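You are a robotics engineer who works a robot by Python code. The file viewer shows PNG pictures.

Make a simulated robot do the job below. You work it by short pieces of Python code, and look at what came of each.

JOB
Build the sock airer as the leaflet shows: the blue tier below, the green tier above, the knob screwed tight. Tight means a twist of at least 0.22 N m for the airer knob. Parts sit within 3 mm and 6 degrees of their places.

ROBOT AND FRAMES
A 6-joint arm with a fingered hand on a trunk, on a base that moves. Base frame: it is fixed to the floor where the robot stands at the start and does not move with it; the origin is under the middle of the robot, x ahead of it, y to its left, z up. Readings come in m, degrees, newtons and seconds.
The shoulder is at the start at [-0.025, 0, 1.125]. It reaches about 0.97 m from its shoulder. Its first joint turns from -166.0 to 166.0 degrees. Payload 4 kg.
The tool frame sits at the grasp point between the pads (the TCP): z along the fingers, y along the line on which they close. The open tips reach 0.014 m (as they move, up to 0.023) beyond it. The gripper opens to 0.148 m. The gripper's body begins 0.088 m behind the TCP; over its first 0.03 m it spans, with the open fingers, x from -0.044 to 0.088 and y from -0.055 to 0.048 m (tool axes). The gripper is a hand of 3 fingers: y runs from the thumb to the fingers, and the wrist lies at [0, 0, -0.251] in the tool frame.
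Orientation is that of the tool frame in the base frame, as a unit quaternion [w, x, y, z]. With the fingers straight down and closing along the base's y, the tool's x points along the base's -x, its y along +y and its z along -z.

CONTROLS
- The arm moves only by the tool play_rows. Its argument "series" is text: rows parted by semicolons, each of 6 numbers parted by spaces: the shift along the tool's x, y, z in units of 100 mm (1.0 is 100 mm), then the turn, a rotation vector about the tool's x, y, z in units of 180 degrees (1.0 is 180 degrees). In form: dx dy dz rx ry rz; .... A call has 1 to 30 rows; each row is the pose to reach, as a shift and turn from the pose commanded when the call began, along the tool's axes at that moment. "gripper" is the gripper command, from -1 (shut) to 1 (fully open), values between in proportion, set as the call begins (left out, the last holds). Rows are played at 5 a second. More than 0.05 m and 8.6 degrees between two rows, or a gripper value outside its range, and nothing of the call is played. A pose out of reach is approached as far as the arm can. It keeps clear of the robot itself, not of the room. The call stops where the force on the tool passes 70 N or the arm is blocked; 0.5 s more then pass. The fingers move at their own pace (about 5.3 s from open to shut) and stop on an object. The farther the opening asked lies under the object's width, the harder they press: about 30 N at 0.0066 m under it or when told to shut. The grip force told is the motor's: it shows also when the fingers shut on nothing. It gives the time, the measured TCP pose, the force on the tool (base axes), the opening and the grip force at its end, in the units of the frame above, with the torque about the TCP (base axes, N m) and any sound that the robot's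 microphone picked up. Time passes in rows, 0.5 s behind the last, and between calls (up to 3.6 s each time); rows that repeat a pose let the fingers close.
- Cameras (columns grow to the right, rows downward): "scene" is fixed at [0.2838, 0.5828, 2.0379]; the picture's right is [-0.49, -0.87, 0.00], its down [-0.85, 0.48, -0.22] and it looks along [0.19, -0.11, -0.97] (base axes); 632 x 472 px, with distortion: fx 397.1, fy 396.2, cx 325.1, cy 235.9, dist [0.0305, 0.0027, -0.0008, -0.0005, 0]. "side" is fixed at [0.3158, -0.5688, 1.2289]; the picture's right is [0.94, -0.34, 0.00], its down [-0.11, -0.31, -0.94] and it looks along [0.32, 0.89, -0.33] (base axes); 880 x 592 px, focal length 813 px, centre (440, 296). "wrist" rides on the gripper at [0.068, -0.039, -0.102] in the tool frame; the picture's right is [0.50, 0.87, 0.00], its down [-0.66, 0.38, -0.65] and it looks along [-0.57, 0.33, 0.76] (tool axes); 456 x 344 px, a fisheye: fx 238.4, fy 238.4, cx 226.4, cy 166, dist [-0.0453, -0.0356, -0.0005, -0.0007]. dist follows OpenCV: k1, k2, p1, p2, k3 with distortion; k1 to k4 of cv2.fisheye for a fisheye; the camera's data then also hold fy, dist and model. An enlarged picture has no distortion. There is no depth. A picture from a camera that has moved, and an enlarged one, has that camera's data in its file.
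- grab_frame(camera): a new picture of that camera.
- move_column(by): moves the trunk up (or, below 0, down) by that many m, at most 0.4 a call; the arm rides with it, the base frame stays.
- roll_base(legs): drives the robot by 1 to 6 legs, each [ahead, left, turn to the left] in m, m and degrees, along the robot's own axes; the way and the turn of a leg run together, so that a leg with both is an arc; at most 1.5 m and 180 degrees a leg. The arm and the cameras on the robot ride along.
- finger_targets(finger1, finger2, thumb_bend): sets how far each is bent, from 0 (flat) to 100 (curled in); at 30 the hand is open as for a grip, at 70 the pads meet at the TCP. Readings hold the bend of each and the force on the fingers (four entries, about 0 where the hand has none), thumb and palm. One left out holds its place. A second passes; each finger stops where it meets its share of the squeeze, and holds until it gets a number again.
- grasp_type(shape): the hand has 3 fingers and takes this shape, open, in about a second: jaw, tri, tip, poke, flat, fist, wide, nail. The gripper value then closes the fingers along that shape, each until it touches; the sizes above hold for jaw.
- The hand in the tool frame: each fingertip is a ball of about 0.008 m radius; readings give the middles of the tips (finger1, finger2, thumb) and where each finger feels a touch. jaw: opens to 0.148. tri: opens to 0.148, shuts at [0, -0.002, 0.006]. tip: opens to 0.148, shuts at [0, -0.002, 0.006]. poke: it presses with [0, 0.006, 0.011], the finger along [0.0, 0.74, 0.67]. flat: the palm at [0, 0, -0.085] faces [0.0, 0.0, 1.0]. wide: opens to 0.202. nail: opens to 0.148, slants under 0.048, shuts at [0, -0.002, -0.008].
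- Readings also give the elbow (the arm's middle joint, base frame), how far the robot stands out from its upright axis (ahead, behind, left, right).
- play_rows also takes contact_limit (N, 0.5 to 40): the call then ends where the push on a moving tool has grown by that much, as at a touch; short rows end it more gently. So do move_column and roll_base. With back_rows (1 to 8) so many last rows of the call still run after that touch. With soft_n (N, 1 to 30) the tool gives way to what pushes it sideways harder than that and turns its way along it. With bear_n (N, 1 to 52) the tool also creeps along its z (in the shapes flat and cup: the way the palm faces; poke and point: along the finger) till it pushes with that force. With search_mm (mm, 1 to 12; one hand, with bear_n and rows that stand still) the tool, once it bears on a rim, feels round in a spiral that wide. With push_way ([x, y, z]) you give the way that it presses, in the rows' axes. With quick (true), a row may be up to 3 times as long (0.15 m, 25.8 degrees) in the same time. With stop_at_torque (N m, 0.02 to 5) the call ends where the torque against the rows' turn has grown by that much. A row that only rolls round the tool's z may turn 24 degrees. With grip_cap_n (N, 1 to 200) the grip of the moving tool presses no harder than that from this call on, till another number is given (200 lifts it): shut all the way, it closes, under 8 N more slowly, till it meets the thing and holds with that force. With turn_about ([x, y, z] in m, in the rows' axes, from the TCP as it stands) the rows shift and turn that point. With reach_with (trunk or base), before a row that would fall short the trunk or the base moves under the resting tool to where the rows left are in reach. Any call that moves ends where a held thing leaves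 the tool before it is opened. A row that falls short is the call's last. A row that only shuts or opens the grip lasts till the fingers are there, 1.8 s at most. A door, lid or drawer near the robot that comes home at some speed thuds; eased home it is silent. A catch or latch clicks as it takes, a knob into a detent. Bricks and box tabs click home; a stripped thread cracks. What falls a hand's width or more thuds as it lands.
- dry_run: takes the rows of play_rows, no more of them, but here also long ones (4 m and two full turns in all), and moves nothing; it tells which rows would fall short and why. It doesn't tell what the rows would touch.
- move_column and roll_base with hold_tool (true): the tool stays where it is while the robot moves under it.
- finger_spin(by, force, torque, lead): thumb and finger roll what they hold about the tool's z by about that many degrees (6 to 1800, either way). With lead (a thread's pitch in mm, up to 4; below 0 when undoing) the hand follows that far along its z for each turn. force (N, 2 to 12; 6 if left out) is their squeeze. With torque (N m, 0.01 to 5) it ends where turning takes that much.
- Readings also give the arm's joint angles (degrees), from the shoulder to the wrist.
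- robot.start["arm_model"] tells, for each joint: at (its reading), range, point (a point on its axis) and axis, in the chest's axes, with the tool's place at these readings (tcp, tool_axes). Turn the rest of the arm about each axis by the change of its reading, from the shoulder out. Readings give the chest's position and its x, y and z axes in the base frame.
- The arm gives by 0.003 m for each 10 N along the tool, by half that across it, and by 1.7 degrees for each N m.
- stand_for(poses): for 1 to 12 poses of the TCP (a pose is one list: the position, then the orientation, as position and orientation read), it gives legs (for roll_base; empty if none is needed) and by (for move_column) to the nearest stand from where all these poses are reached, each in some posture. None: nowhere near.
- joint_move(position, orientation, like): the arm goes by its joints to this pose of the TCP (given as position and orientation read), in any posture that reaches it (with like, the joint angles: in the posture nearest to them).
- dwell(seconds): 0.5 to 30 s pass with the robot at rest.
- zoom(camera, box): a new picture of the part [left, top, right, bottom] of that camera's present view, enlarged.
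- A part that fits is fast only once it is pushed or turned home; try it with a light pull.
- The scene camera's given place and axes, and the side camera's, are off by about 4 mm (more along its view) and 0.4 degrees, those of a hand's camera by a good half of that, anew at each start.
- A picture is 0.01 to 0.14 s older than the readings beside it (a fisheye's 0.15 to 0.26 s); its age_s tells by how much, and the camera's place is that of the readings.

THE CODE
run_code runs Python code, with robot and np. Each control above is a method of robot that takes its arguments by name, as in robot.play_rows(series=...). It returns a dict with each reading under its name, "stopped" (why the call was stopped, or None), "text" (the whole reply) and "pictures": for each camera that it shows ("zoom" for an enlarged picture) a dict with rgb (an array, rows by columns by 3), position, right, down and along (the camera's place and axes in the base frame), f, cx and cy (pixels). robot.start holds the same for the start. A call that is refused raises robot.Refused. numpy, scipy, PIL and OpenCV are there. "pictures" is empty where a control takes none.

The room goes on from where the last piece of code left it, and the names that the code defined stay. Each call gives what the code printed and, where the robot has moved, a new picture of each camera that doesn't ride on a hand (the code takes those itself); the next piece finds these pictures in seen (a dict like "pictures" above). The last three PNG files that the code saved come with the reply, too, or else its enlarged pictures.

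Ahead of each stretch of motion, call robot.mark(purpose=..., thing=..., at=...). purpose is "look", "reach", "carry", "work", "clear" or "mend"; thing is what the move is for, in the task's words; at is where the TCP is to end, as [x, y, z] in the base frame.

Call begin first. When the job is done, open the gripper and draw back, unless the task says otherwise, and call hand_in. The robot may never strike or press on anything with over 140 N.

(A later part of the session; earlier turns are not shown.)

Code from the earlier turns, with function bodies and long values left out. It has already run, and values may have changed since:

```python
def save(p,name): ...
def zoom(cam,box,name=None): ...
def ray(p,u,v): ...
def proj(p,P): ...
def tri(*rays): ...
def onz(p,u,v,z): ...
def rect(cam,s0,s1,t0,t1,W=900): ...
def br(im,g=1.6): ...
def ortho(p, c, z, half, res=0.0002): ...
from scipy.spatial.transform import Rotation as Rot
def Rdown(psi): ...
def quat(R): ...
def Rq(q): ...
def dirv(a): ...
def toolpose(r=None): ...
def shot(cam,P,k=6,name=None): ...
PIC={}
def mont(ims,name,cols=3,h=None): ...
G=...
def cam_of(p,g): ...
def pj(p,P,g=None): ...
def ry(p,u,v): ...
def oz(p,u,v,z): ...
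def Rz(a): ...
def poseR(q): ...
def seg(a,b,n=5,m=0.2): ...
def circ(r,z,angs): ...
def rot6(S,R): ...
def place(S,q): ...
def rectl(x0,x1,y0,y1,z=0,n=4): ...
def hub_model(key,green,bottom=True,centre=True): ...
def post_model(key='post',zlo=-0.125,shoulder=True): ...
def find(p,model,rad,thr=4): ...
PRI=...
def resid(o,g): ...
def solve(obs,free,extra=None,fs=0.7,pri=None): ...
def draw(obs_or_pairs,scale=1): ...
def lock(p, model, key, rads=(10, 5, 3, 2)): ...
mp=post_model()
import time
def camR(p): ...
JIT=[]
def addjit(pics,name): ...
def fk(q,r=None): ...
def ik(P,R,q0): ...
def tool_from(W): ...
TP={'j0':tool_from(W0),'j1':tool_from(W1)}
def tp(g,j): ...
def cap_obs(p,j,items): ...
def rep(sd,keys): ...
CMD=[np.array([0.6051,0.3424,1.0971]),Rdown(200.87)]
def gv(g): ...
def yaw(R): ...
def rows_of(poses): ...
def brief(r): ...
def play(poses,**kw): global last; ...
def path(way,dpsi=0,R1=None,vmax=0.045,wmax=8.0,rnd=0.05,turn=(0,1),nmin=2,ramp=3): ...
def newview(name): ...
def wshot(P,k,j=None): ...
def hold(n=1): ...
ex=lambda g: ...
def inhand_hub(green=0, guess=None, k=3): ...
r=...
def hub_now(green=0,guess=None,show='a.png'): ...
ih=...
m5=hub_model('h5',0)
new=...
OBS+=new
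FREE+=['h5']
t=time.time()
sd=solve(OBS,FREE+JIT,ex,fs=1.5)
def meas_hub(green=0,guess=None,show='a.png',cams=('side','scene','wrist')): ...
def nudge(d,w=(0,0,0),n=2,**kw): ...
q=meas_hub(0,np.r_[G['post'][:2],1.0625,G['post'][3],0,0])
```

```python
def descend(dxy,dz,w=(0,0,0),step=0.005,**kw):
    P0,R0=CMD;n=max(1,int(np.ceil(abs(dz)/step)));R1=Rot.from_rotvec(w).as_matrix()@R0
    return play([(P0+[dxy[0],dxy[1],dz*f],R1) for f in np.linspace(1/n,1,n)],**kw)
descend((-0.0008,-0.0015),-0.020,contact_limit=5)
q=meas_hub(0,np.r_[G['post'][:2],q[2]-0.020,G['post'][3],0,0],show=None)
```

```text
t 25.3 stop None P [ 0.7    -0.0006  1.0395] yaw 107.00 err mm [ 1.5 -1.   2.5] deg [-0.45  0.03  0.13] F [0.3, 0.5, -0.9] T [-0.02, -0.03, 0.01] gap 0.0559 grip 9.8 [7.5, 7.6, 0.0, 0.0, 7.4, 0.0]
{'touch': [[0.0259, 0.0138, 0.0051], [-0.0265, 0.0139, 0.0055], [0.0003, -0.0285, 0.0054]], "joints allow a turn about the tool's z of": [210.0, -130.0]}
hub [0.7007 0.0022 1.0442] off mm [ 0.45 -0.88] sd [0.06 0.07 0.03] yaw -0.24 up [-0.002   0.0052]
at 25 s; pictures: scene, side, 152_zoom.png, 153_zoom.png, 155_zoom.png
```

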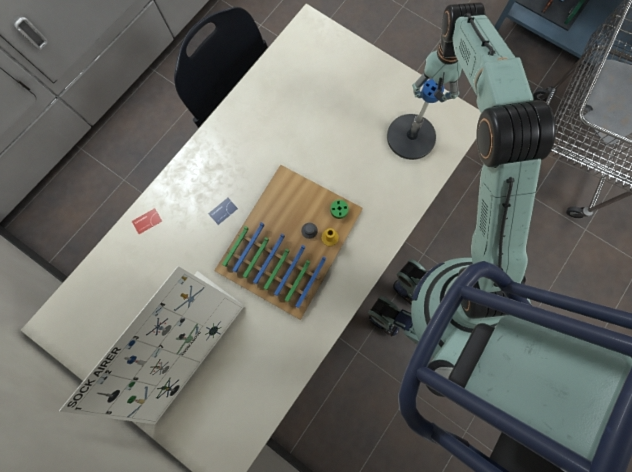

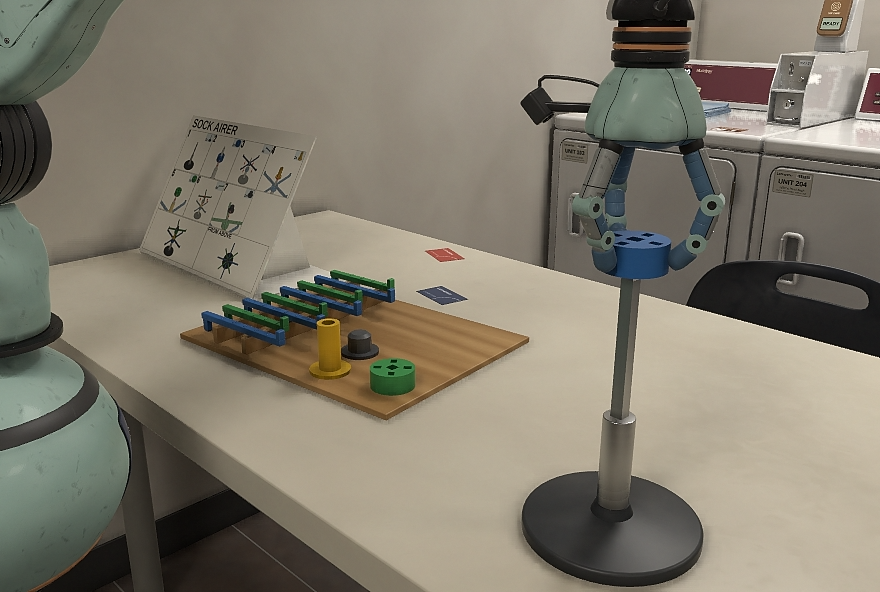

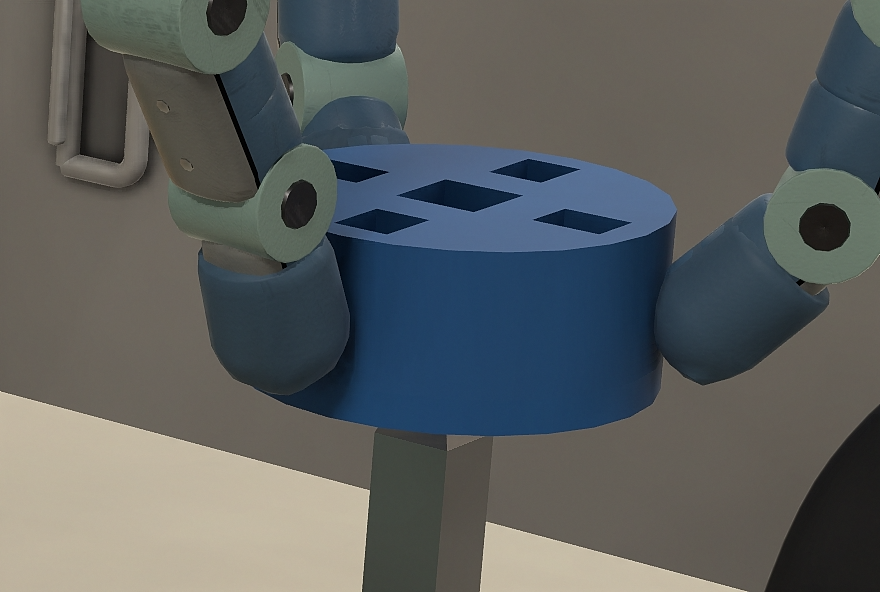

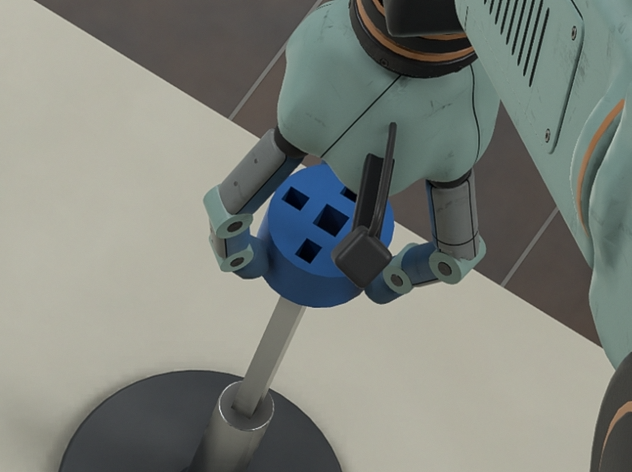

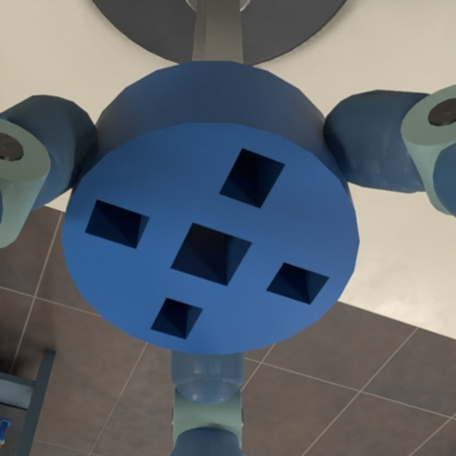

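```python
r=descend((-0.0004,0.0007),-0.040,w=(0.002,0,0.002),contact_limit=6)
q=meas_hub(0,np.r_[G['post'][:2],r['position'][2]+0.005,G['post'][3],0,0],cams=('side','scene'))
```

```text
t 27.3 stop None P [ 0.6992 -0.0004  0.999 ] yaw 107.00 err mm [ 1.1 -1.5  2. ] deg [-0.56  0.03  0.02] F [1.1, 0.0, -0.1] T [0.03, 0.02, 0.02] gap 0.056 grip 10.2 [8.1, 8.7, 0.0, 0.1, 7.4, 0.0]
{'touch': [[0.0263, 0.0149, 0.0047], [-0.026, 0.0151, 0.0048], [0.0003, -0.0283, 0.0049]], "joints allow a turn about the tool's z of": [210.0, -130.0]}
hub [0.7002 0.003  1.0043] off mm [-0.05 -0.11] sd [0.06 0.07 0.03] yaw -0.33 up [-0.0004  0.0045]
at 27 s; pictures: scene, side, a.png
```

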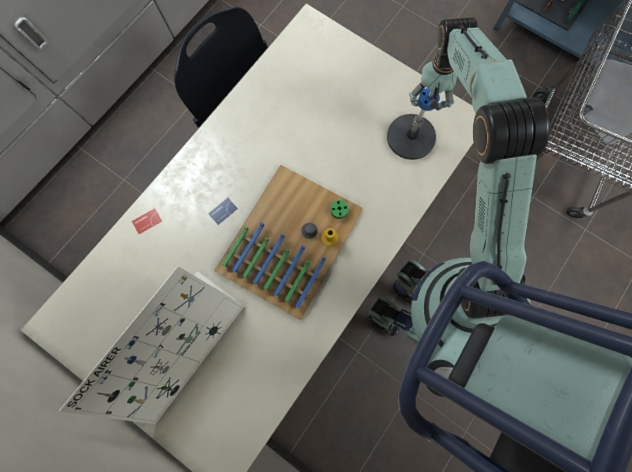

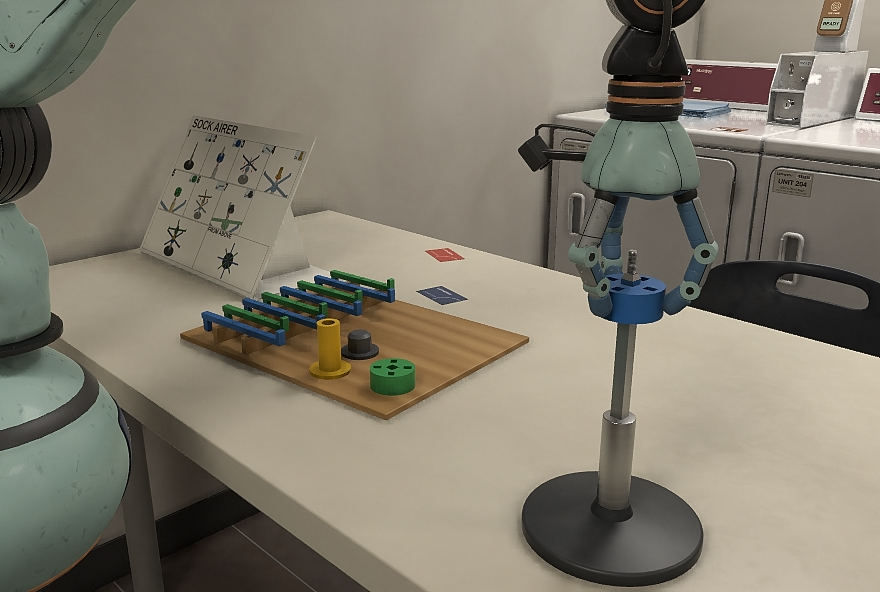

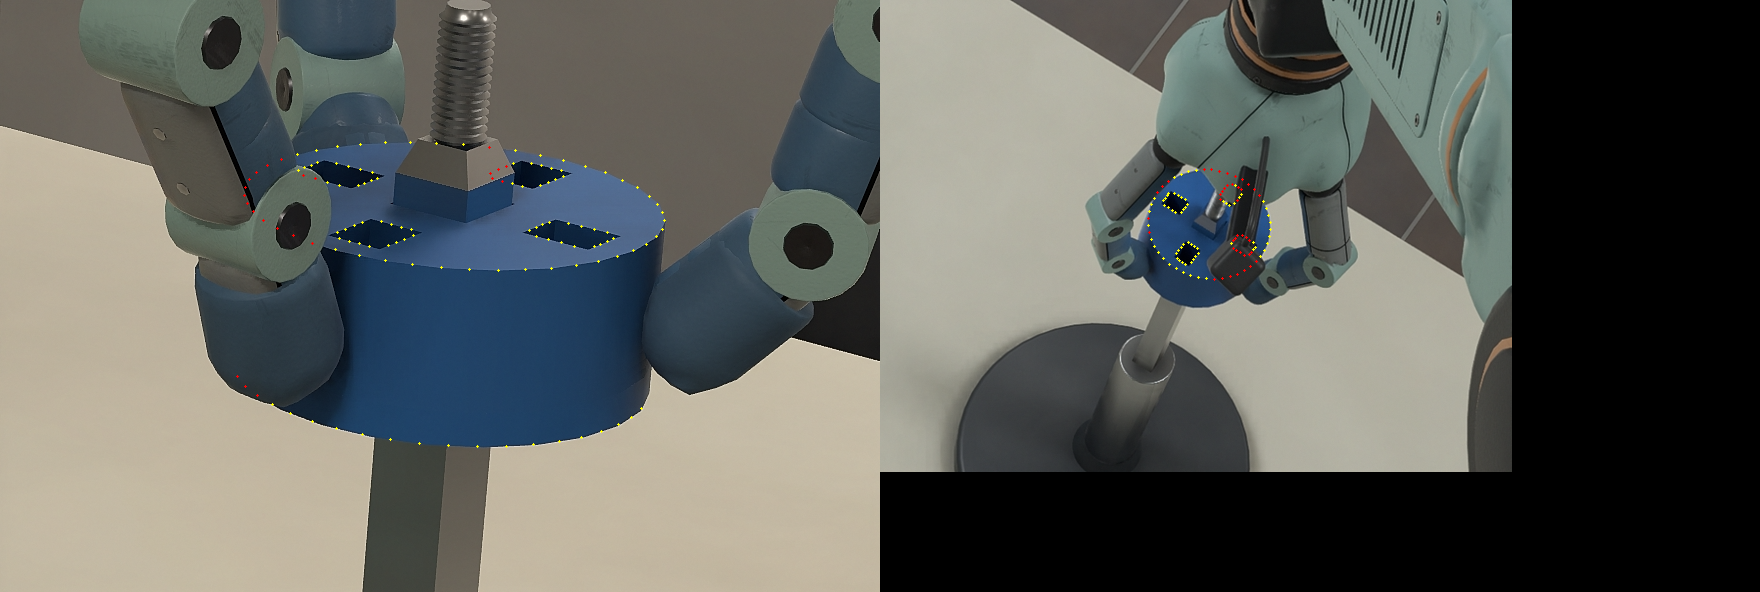

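```python
r=descend((0.0002,0.0),-0.046,contact_limit=5)
shot('side',(0.70,0.003,0.96),3,'a.png')
save(robot.grab_frame(camera='wrist')['pictures']['wrist'],'b.png')
```

```text
t 29.7 stop None P [ 0.7007 -0.0008  0.9519] yaw 107.00 err mm [ 2.4 -1.9  0.9] deg [-0.56  0.03  0.02] F [-2.2, 1.9, 0.6] T [0.03, 0.03, -0.02] gap 0.0563 grip 9.9 [8.4, 7.7, 0.0, 0.0, 8.5, 0.1]
{'touch': [[0.026, 0.0136, 0.004], [-0.0251, 0.015, 0.0049], [-0.0002, -0.0283, 0.0052]], "joints allow a turn about the tool's z of": [210.0, -130.0]}
at 30 s; pictures: scene, side, a.png, b.png
```

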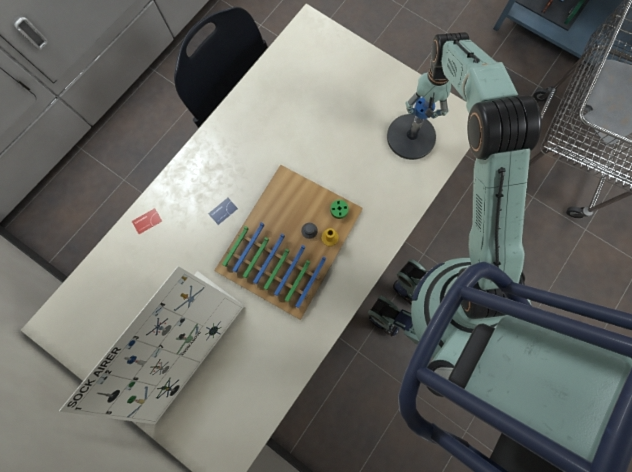

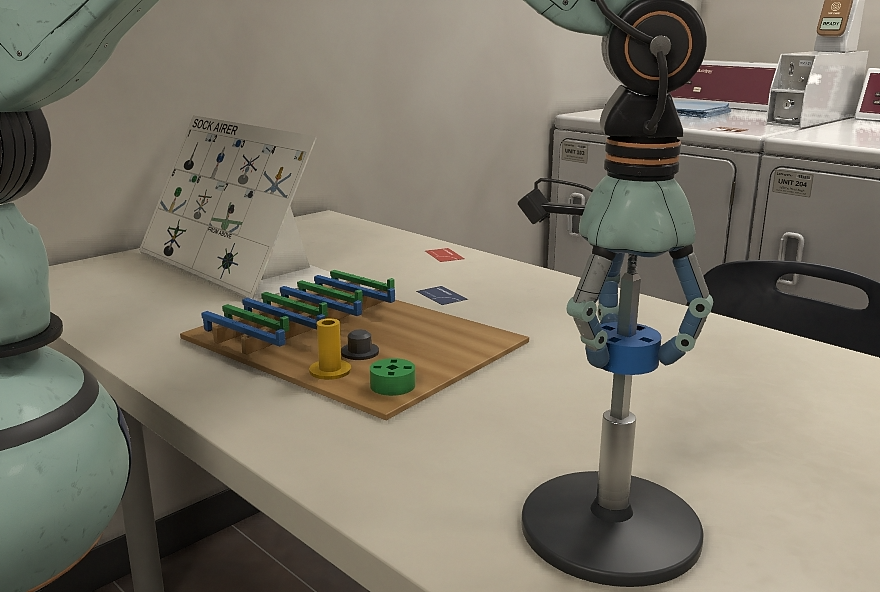

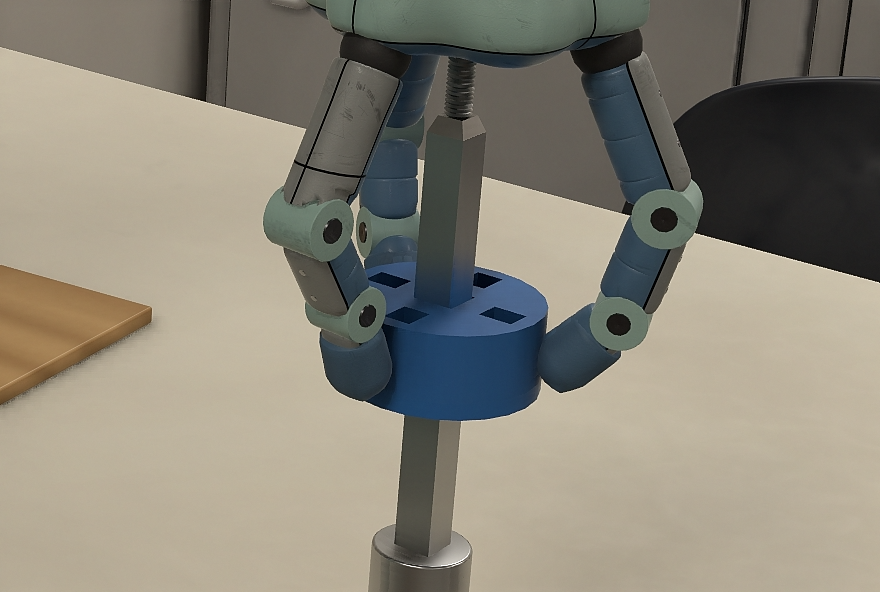

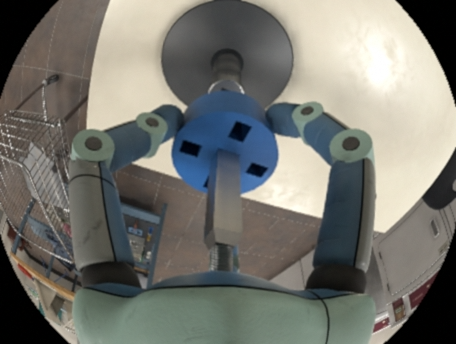

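```python
robot.mark(purpose='clear',thing='blue hub',at=[0.70,0.003,0.952])
r=play(hold(1),gripper=gv(0.064));print(r['text'][-300:])
q=meas_hub(0,np.r_[G['post'][:2],0.901,G['post'][3],0,0])
for k in (('scene','arm',0),('side','arm',0)):PIC[k]['cam']=k[0]
A1=dict(zoom('side',[195,302,255,342]));A1['cam']='side';A2=dict(zoom('side',[245,312,305,352]));A2['cam']='side'
ps=PIC['scene','arm',0]
print('end top',tri(ry(ps,252,357),ry(A1,138,147)))
print('hook top',tri(ry(ps,414,65),ry(A2,514,282)))
X=tri(ry(ps,252,357),ry(A1,138,147))[0]
print('rails',tri(ry(ps,322,296),ry(A1,290,380)),tri(ry(ps,385,187),ry(A1,708,540)))
```

```text
t 30.8 stop None P [ 0.7009 -0.0012  0.951 ] yaw 106.99 err mm [ 2.6 -2.3 -0. ] deg [-0.08  0.1   0.02] F [1.0, -0.6, 0.6] T [-0.02, 0.0, 0.01] gap 0.064 grip 0.1 [0.0, 0.1, 0.0, 0.1, 0.0, 0.1]
{'mean force': [-1.06, 0.75, 0.52], "joints allow a turn about the tool's z of": [210.0, -130.0]}
ut the tool's z of: [210.0, -130.0]
trunk travel left (down, up): [-0.274, 0.043]
robot x, y, heading: [0.1929, 0.2234, 20.6]
stands out: [0.454, 0.278, 0.334, 0.466]
chest position: [0.1432, 0.2079, 1.1298]
chest axes: [[0.9263, 0.3526, -0.1331], [-0.3558, 0.9346, 0.0001], [0.1244, 0.0472, 0.9911]]
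hub [0.7001 0.0029 0.9035] off mm [-0.13 -0.17] sd [0.06 0.07 0.04] yaw -0.1 up [-0.     -0.0005]
end top (array([0.3816, 0.6316, 0.8   ]), [0.00015716878567685253, 0.00015716878567698567])
hook top (array([0.4702, 0.4852, 0.8117]), [0.0002267516280588156, 0.0002267516280588341])
rails (array([0.3914, 0.5853, 0.7903]), [1.9182765426256452e-05, 1.9182765426286447e-05]) (array([0.4247, 0.5288, 0.7901]), [0.00023542522053060933, 0.00023542522053056523])
at 31 s; pictures: scene, side, a.png
```

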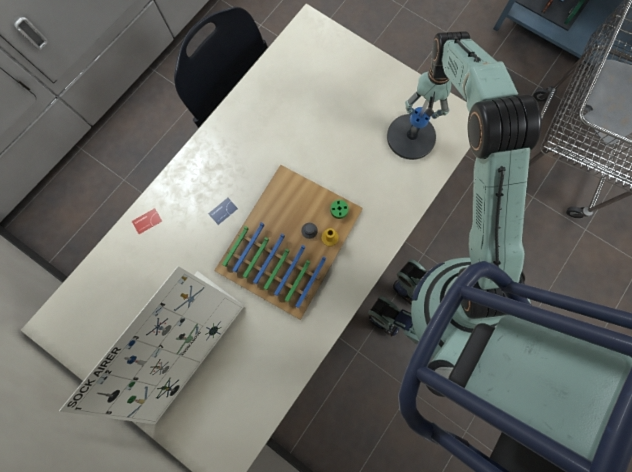

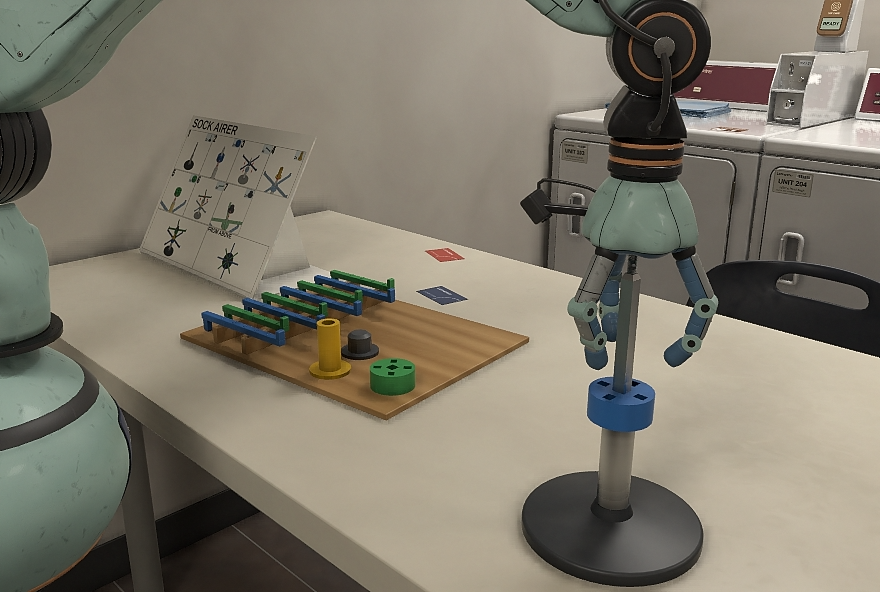

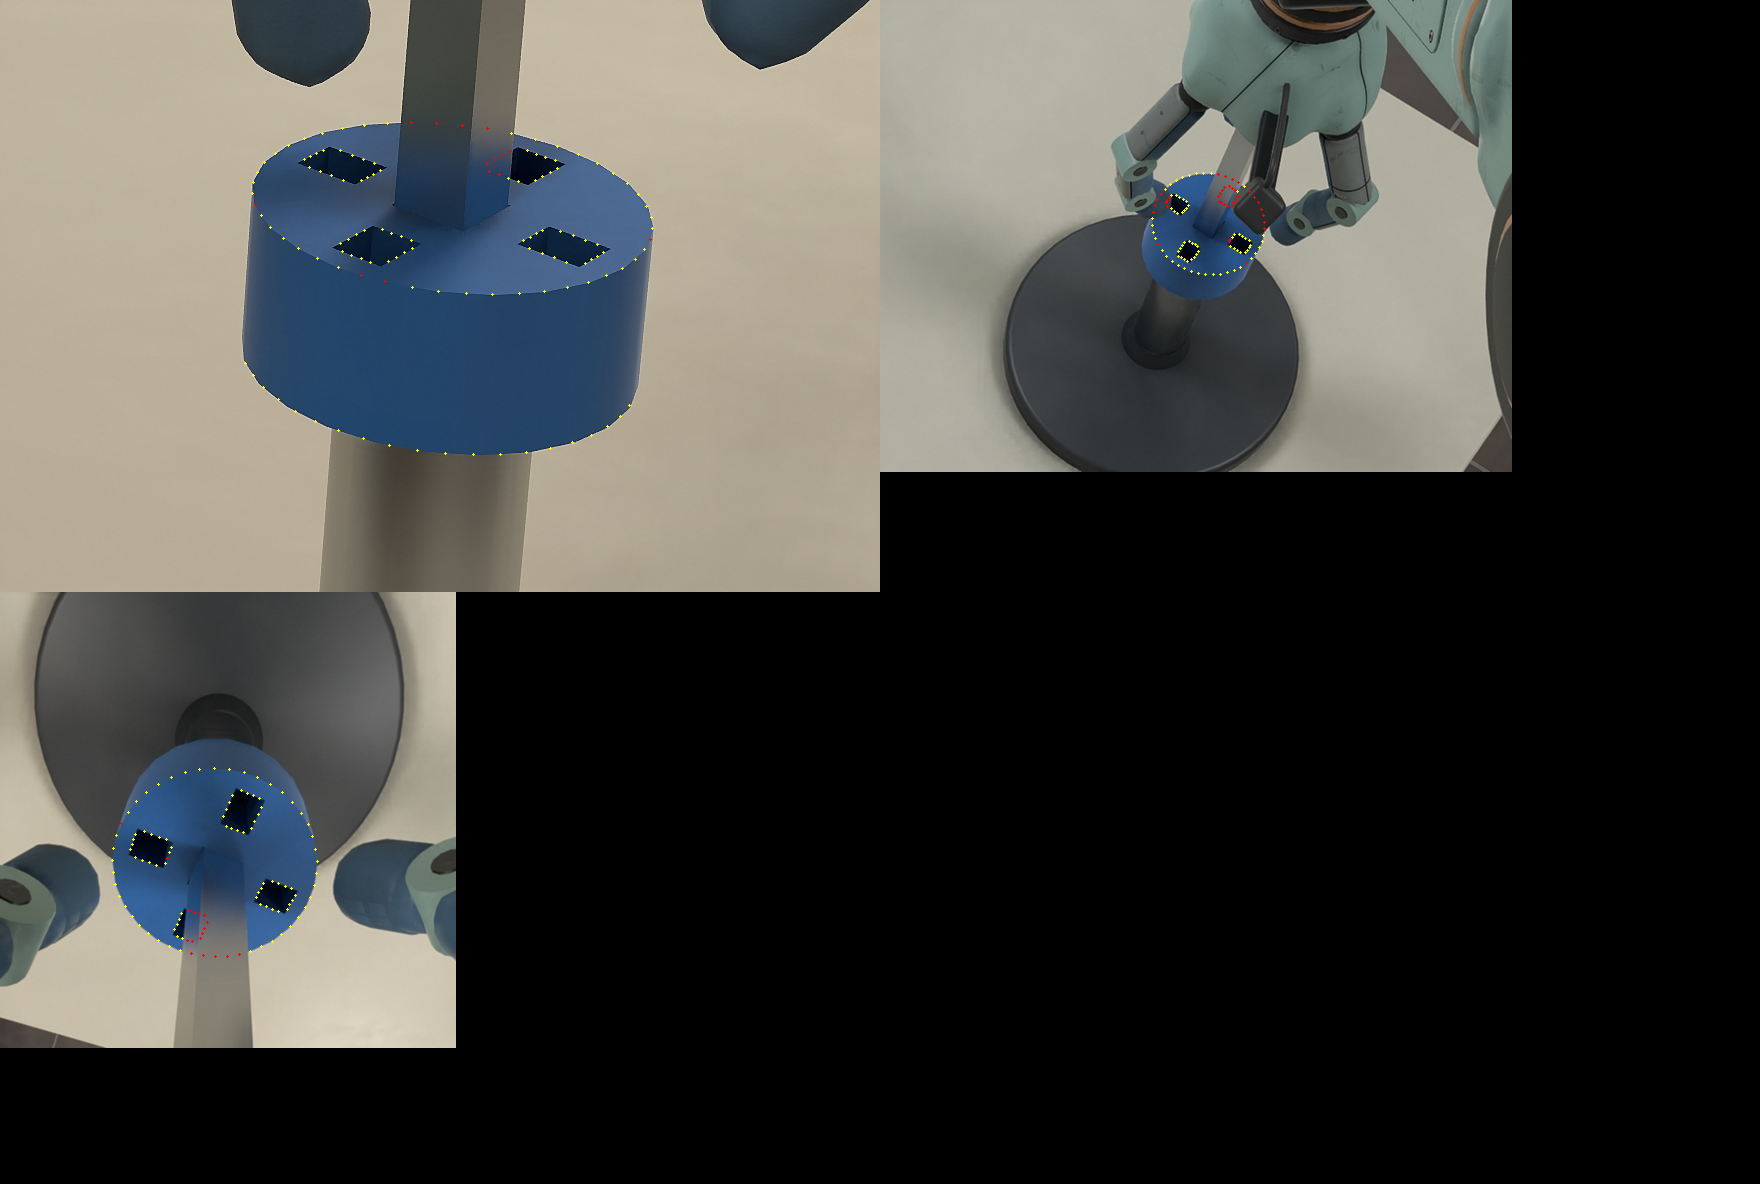

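```python
HB=q.copy()
p=PIC['side','sh',0];c=G['post'][:3]+Rz(G['post'][3])@np.array([-.006,-.006,0]);o,d=ry(p,456,385)
print('shoulder z',tri((o,d),(c,np.array([0,0,1.]))))
G['armd']=np.array([0.012,0.010,0.0065,0.0012,0.010,0.008,0.016,0.002,0.008,0.012]) # w,h,nose,round,peg l,peg w,peg straight,chamfer,hook l,hook h
G['armL']=np.array([0.170,0.137]);PRI['armd']=(G['armd'].copy(),np.ones(10)*.001);PRI['armL']=(G['armL'].copy(),np.ones(2)*.003)
def hit(X,C,lo,hi):
    D=C-X;D=np.where(np.abs(D)<1e-12,1e-12,D)
    t0=(lo-X)/D;t1=(hi-X)/D
    a=np.minimum(t0,t1).max(1);b=np.maximum(t0,t1).min(1)
    return (a<b)&(b>0)&(a<1)
def arm_pts(d,L,C):
    w,h,nose,r,pl,pw,ph,ch,hl,hh=d;S=[];vis=[]
    def box(lo,hi,r,ns,crease=False):
        lo=np.array(lo);hi=np.array(hi)
        for ax in range(3):
            if not ns[ax]: continue
            b,c=(ax+1)%3,(ax+2)%3
            for sb in(-1,1):
                for sc in(-1,1):
                    n=ns[ax];X=np.zeros((n,6));X[:,3+ax]=1
                    X[:,ax]=np.linspace(lo[ax]+r+.0012,hi[ax]-r-.0012,n)
                    X[:,b]=hi[b]-r if sb>0 else lo[b]+r;X[:,c]=hi[c]-r if sc>0 else lo[c]+r
                    vb=(C[b]-X[0,b])*sb;vc=(C[c]-X[0,c])*sc;m=np.hypot(vb,vc)
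                    X[:,b]+=sb*r*abs(vc)/m;X[:,c]+=sc*r*abs(vb)/m
                    S.append(X);vis.append(np.full(n,(vb*vc<0) or (crease and vb>0 and vc>0)))
    box((-L,-w/2,-h),(nose,w/2,0),r,(30,5,4))
    box((-L,-w/2,0),(-L+hl,w/2,hh),r*1.2,(2,4,4))
    box((-pl/2,-pw/2,-h-ph),(pl/2,pw/2,-h),0,(6,5,8),True)
    return np.vstack(S),np.concatenate(vis)
def arm_model(key,green):
    cache={}
    def f(g,p):
        q=g[key];C=poseR(q).T@(cam_of(p,g)[0]-q[:3]);d=g['armd'];L=g['armL'][green]
        S,vis=arm_pts(d,L,C)
        if id(p) not in cache:
            w,h,nose,r,pl,pw,ph,ch,hl,hh=d;e=.0008
            vis&=~hit(S[:,:3],C,np.array([-L+e,-w/2+e,-h+e]),np.array([nose-e,w/2-e,-e]))&~hit(S[:,:3],C,np.array([-L+e,-w/2+e,-h+e]),np.array([-L+hl-e,w/2-e,hh-e]))
            vis&=~((np.abs(S[:,2]+h)<1e-6)&(S[:,5]==0)&(np.abs(S[:,0])<pl/2+1e-4)&(np.abs(S[:,1])<pw/2+1e-4))
            cache[id(p)]=(vis,p)
        return place(S[cache[id(p)][0]],q)
    return f
d121=dirv(121.2);n31=dirv(31.2)
G['a0']=np.r_[np.array([0.3816,0.6316,0.800])-0.004*d121,np.radians(121.2)]
ma=arm_model('a0',0)
ob=[]
for p in(A1,A2,PIC['scene','arm',0],PIC['side','arm',0]): ob.append(find(p,ma,10))
mont(draw(ob),'a.png',2)
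```

```text
shoulder z (array([ 0.6974, -0.0049,  0.8778]), [4.198691433287123e-05, 4.198691433262808e-05])
at 31 s; pictures: a.png
```

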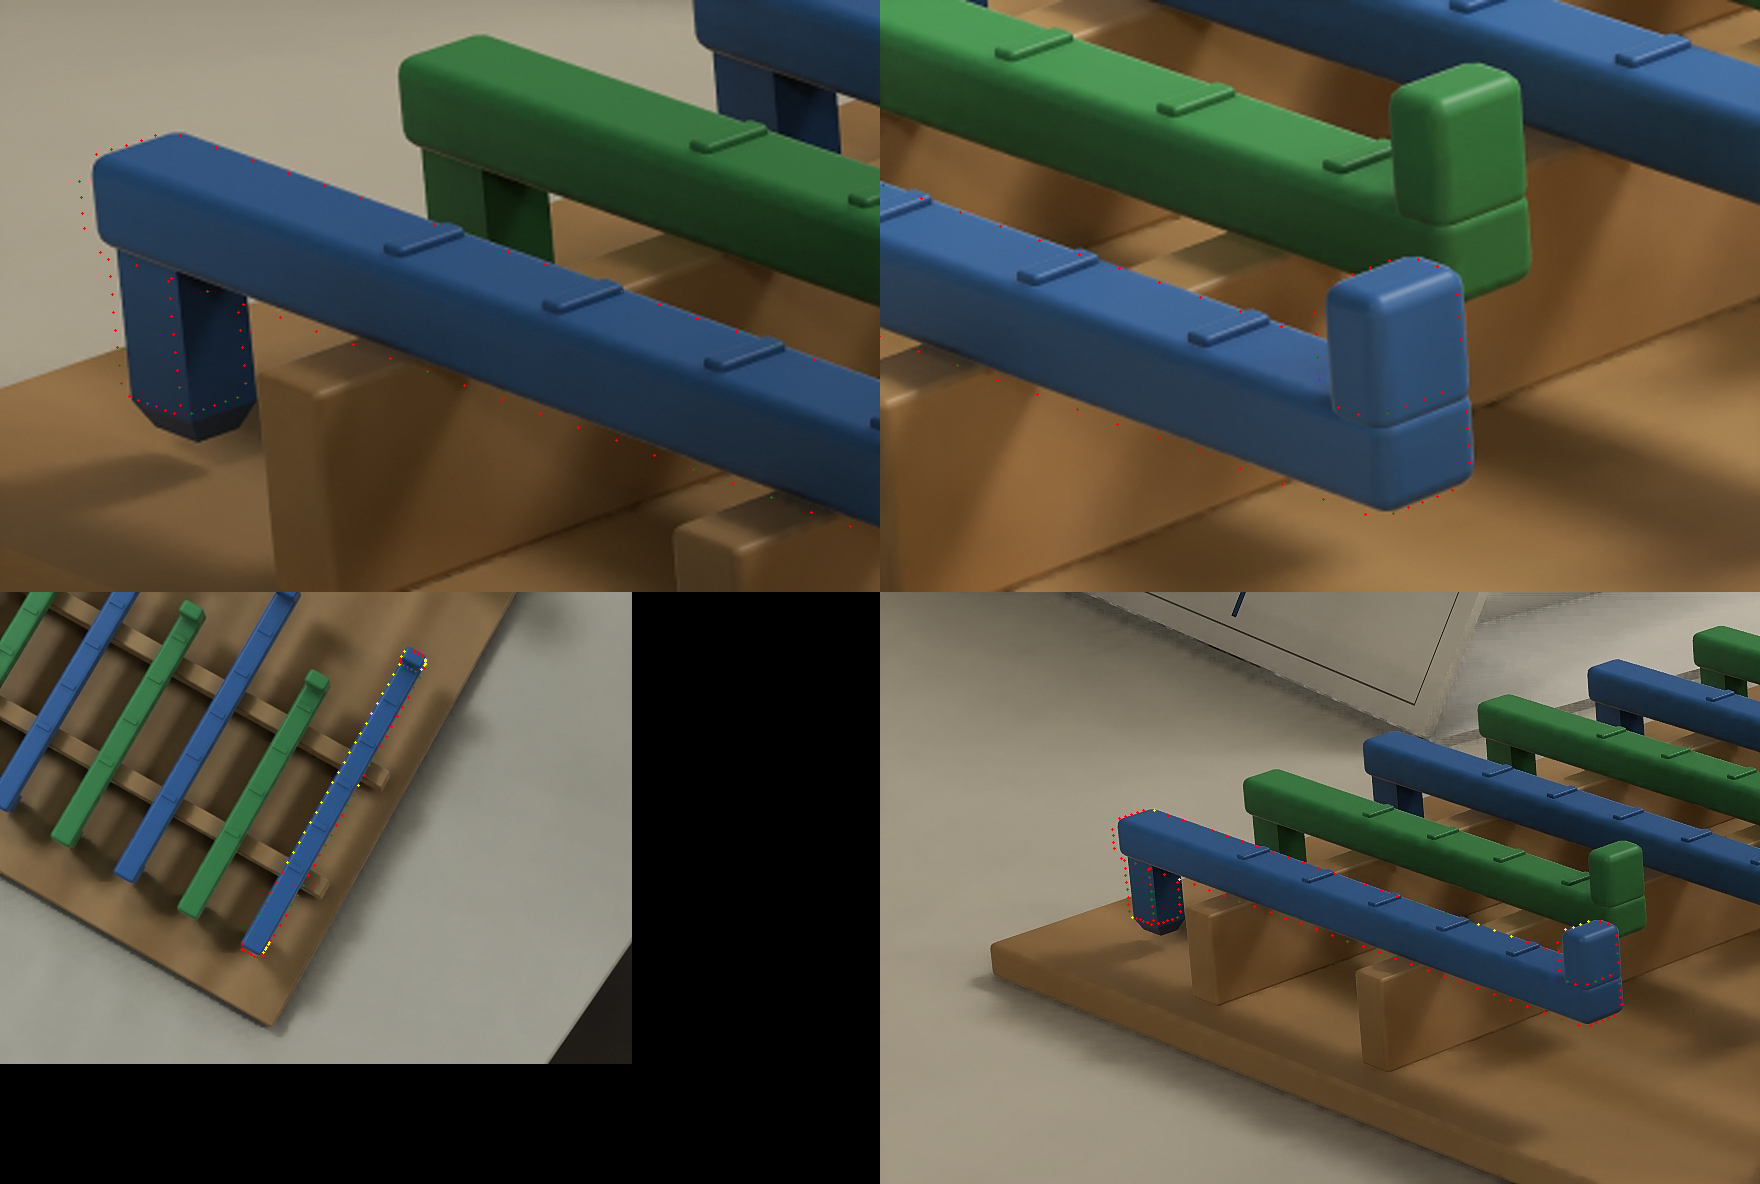

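```python
G['armd']=np.array([0.011,0.009,0.0055,0.0012,0.010,0.008,0.017,0.002,0.008,0.012]);PRI['armd']=(G['armd'].copy(),np.array([.001]*3+[.00005]+[.001]*6))
for rad in(8,6,4,3,2):
    ob=[find(p,ma,rad*k) for p,k in((A1,2),(A2,2),(PIC['scene','arm',0],1),(PIC['side','arm',0],1))]
    sd=solve(ob,['a0','armd','armL'],fs=rad/3)
print(G['a0'],G['armd'],G['armL'],sd)
mont(draw(ob),'a.png',2)
ims=[]
for i in range(1,8):
    k='a%d'%i;G[k]=G['a%d'%(i-1)].copy();G[k][:3]+=0.0380*n31;m=arm_model(k,i%2)
    c=G[k][:3]-0.07*d121
    pics=[shot('scene',c),shot('side',c)]
    for rad in(8,6,4,3,2):
        ob=[find(p,m,rad) for p in pics]
        solve(ob,[k]+(['armL'] if i==1 else []),fs=rad/3,pri={'armL':(G['armL'].copy(),np.array([1e-6,.01]))},extra=lambda g:[(g[k][2]-g['a0'][2])/.0001])
    print(k,G[k],np.degrees(G[k][3]),(G[k][:3]-G['a0'][:3])@n31,(G[k][:3]-G['a0'][:3])@d121,[round(np.median(np.abs(resid(o,G))),2) for o in ob])
    if i in(1,7): ims+=draw(ob)
print(G['armL']);mont(ims,'b.png',2)
print('rails',[(np.array(x)-G['a0'][:3])@d121 for x in([0.3914,0.5853,0.79],[0.4247,0.5288,0.79])])
```

```text
[0.3846 0.6278 0.8002 2.1144] [0.0116 0.0096 0.0062 0.0012 0.01   0.0081 0.0173 0.002  0.0077 0.0121] [0.1698 0.137 ] {'a0': array([0.    , 0.0001, 0.    , 0.0005]), 'armd': array([0.0001, 0.0001, 0.0001, 0.    , 0.0001, 0.0001, 0.0001, 0.001 , 0.0001, 0.0001]), 'armL': array([0.0001, 0.003 ])}
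a1 [0.4171 0.6474 0.8002 2.1145] 121.15365123851568 0.03802087032405951 -8.663983061609832e-05 [np.float64(0.28), np.float64(0.16)]
a2 [0.4497 0.667  0.8002 2.1142] 121.13197585015322 0.07601620426443223 -0.0001245513481556675 [np.float64(0.25), np.float64(0.18)]
a3 [0.4822 0.6867 0.8002 2.1139] 121.11841017792763 0.11404446918815833 -0.00017248262956043228 [np.float64(0.35), np.float64(0.21)]
a4 [0.5148 0.7065 0.8001 2.1139] 121.11604365468199 0.1521631047919803 -6.203174080283985e-05 [np.float64(0.29), np.float64(0.18)]
a5 [0.5473 0.726  0.8002 2.1132] 121.07551240749451 0.19009432897166184 -0.0002509500357698699 [np.float64(0.24), np.float64(0.21)]
a6 [0.5798 0.7457 0.8001 2.1131] 121.07418630121566 0.2280840866915633 -0.00026316294174904095 [np.float64(0.23), np.float64(0.22)]
a7 [0.6123 0.7653 0.8001 2.113 ] 121.06715755292424 0.26607855692943283 -0.0003518860490414906 [np.float64(0.24), np.float64(0.14)]
[0.1698 0.1348]
rails [np.float64(-0.03985922403057134), np.float64(-0.1054376041417652)]
at 31 s; pictures: a.png, b.png
```

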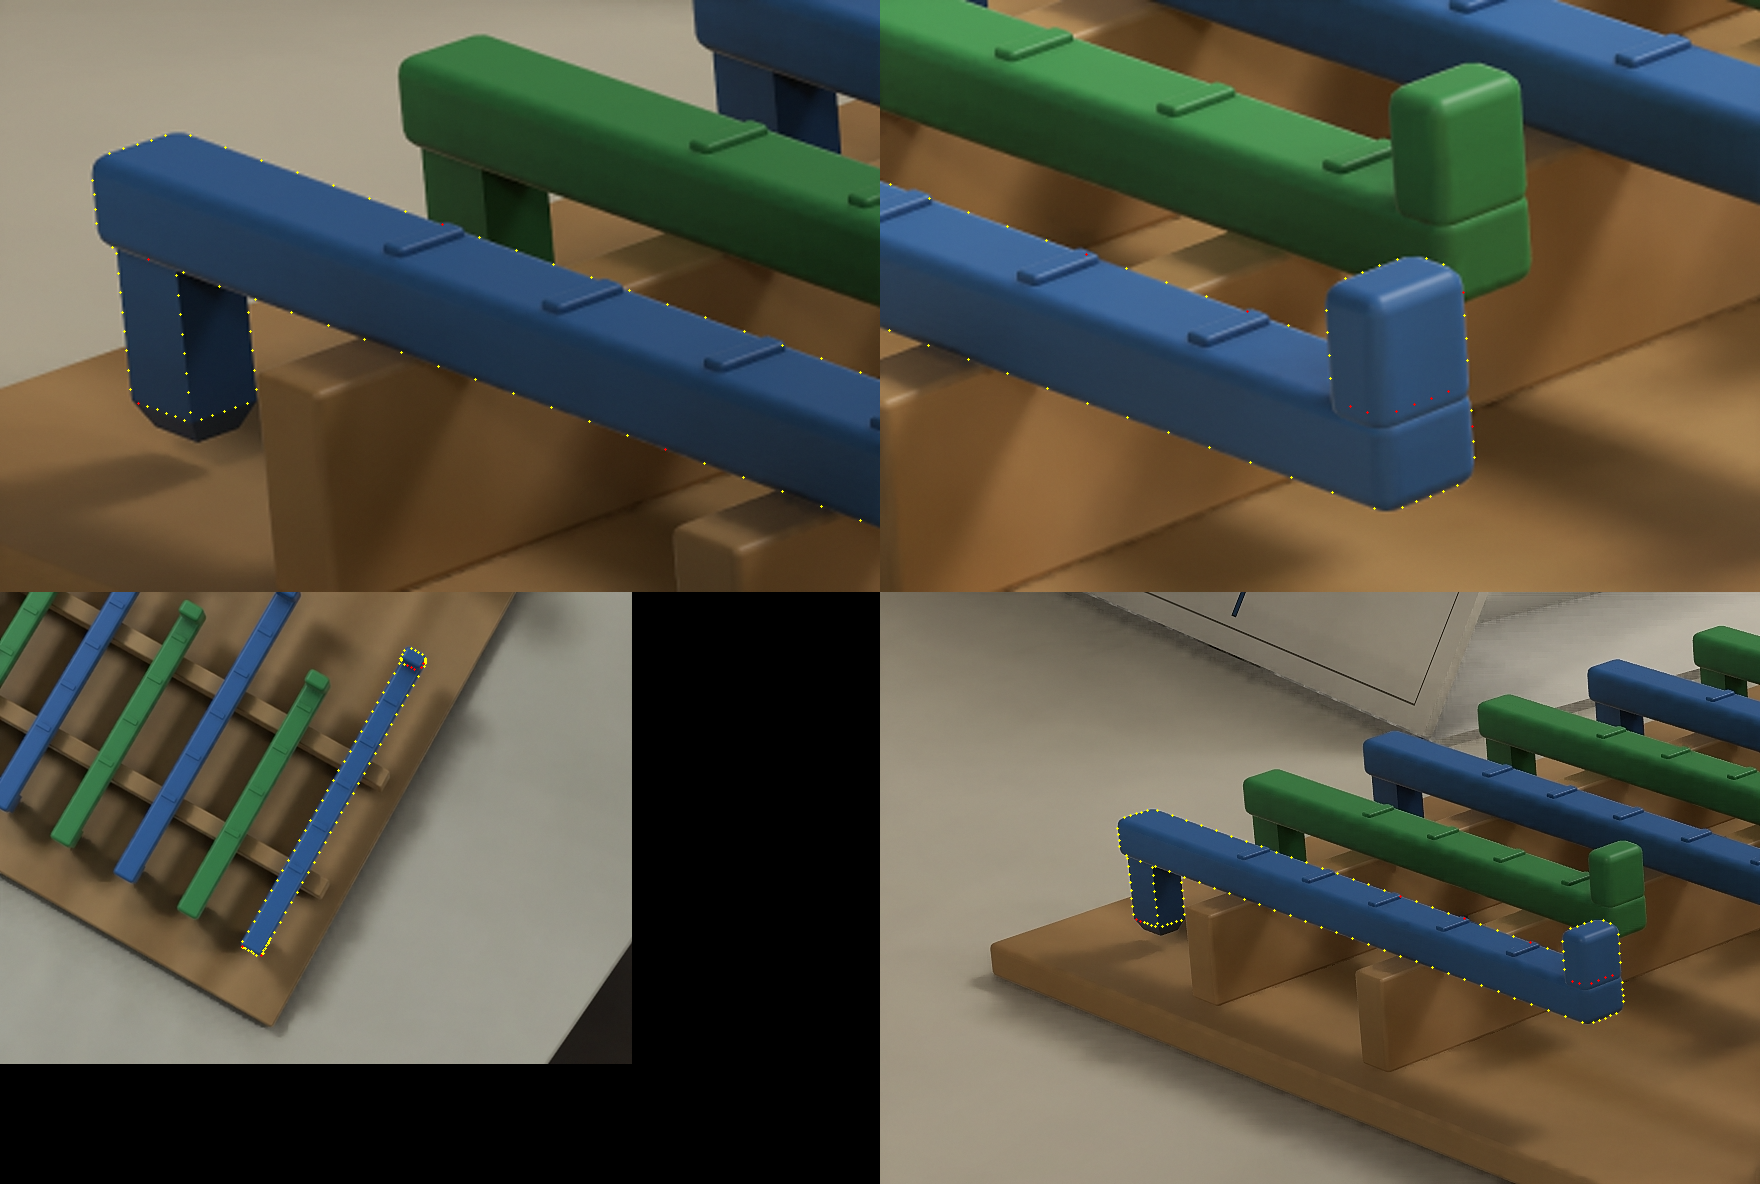

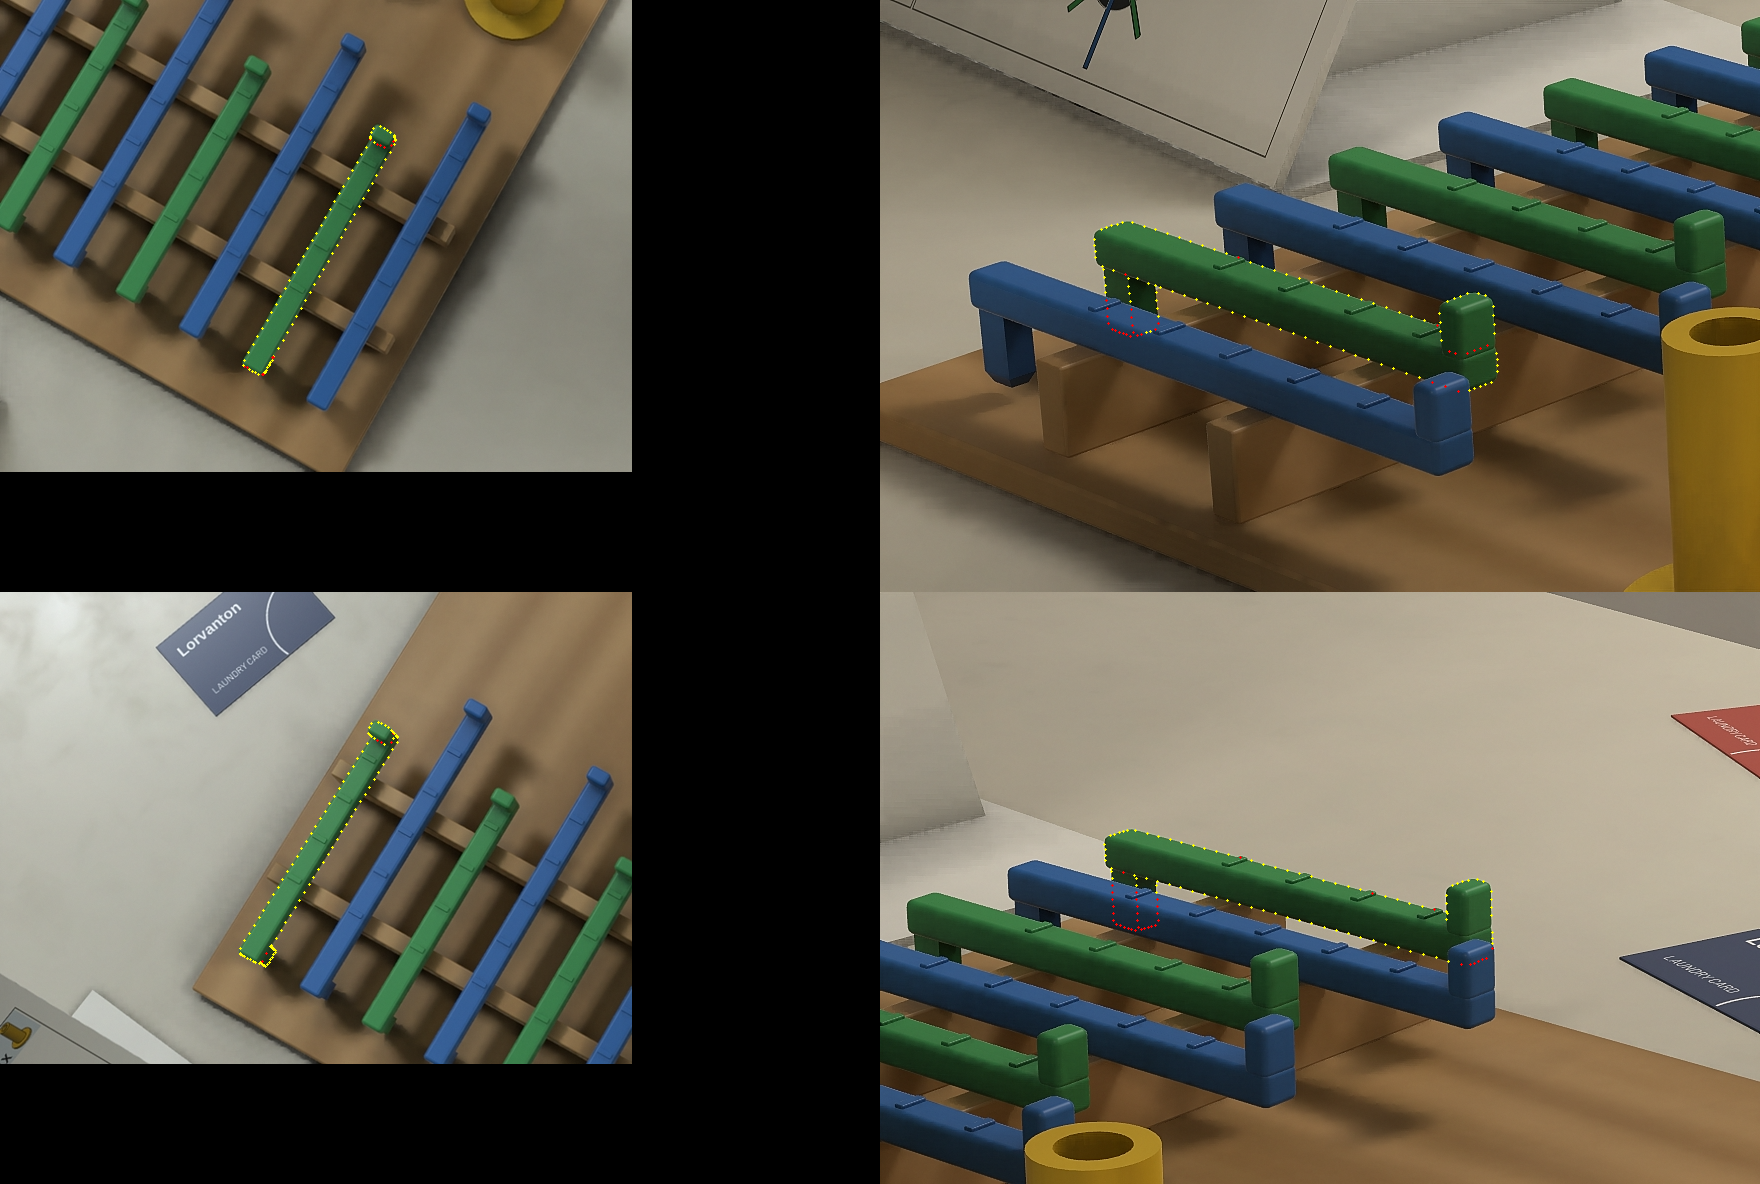

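```python
G['armd']=np.array([0.0119,0.0099,0.0063,0.0016,0.010,0.008,0.0171,0.003,0.008,0.0121])
CMD[0]=CMD[0]+[0.002,0.001,0.001]
def grasp_of(i,yo=0.0055):
    q=G['a%d'%i];a=np.degrees(q[3])
    return q[:3]-0.0725*dirv(a)+yo*dirv(a-90)+[0,0,0.0003],a
Pg,a=grasp_of(0)
robot.mark(purpose='reach',thing='blue arm',at=[float(v) for v in Pg])
pl=path([(CMD[0][0],CMD[0][1],1.11),(Pg[0]+0.02,Pg[1]-0.04,0.93),Pg+[0,0,0.06],Pg+[0,0,0.022]],dpsi=a-yaw(CMD[1]),R1=Rdown(a),rnd=0.05,turn=(0.2,0.9));print(len(pl))
r=play(pl,gripper=gv(0.028));print(r['fingertips'],r['joint angles'])
save(robot.grab_frame(camera='wrist')['pictures']['wrist'],'a.png')
shot('side',Pg+[0,0,0.02],6,'b.png')
```

```text
23
t 35.8 stop None P [0.4246 0.5649 0.8215] yaw 121.08 err mm [-2.2 -3.7 -1. ] deg [-0.04  0.16 -0.07] F [0.4, 0.9, 0.2] T [0.04, -0.01, -0.03] gap 0.0267 grip 0.0 [0.1, 0.0, 0.1, 0.0, 0.0, 0.0]
{"joints allow a turn about the tool's z of": [140.0, -200.0]}
[[0.0191, 0.0121, 0.0062], [-0.0195, 0.0112, 0.0062], [-0.0007, -0.0225, 0.0059]] [-32.6, 34.3, 0.0, 118.6, -11.1, 21.1, 32.4]
at 36 s; pictures: scene, side, a.png, b.png
```

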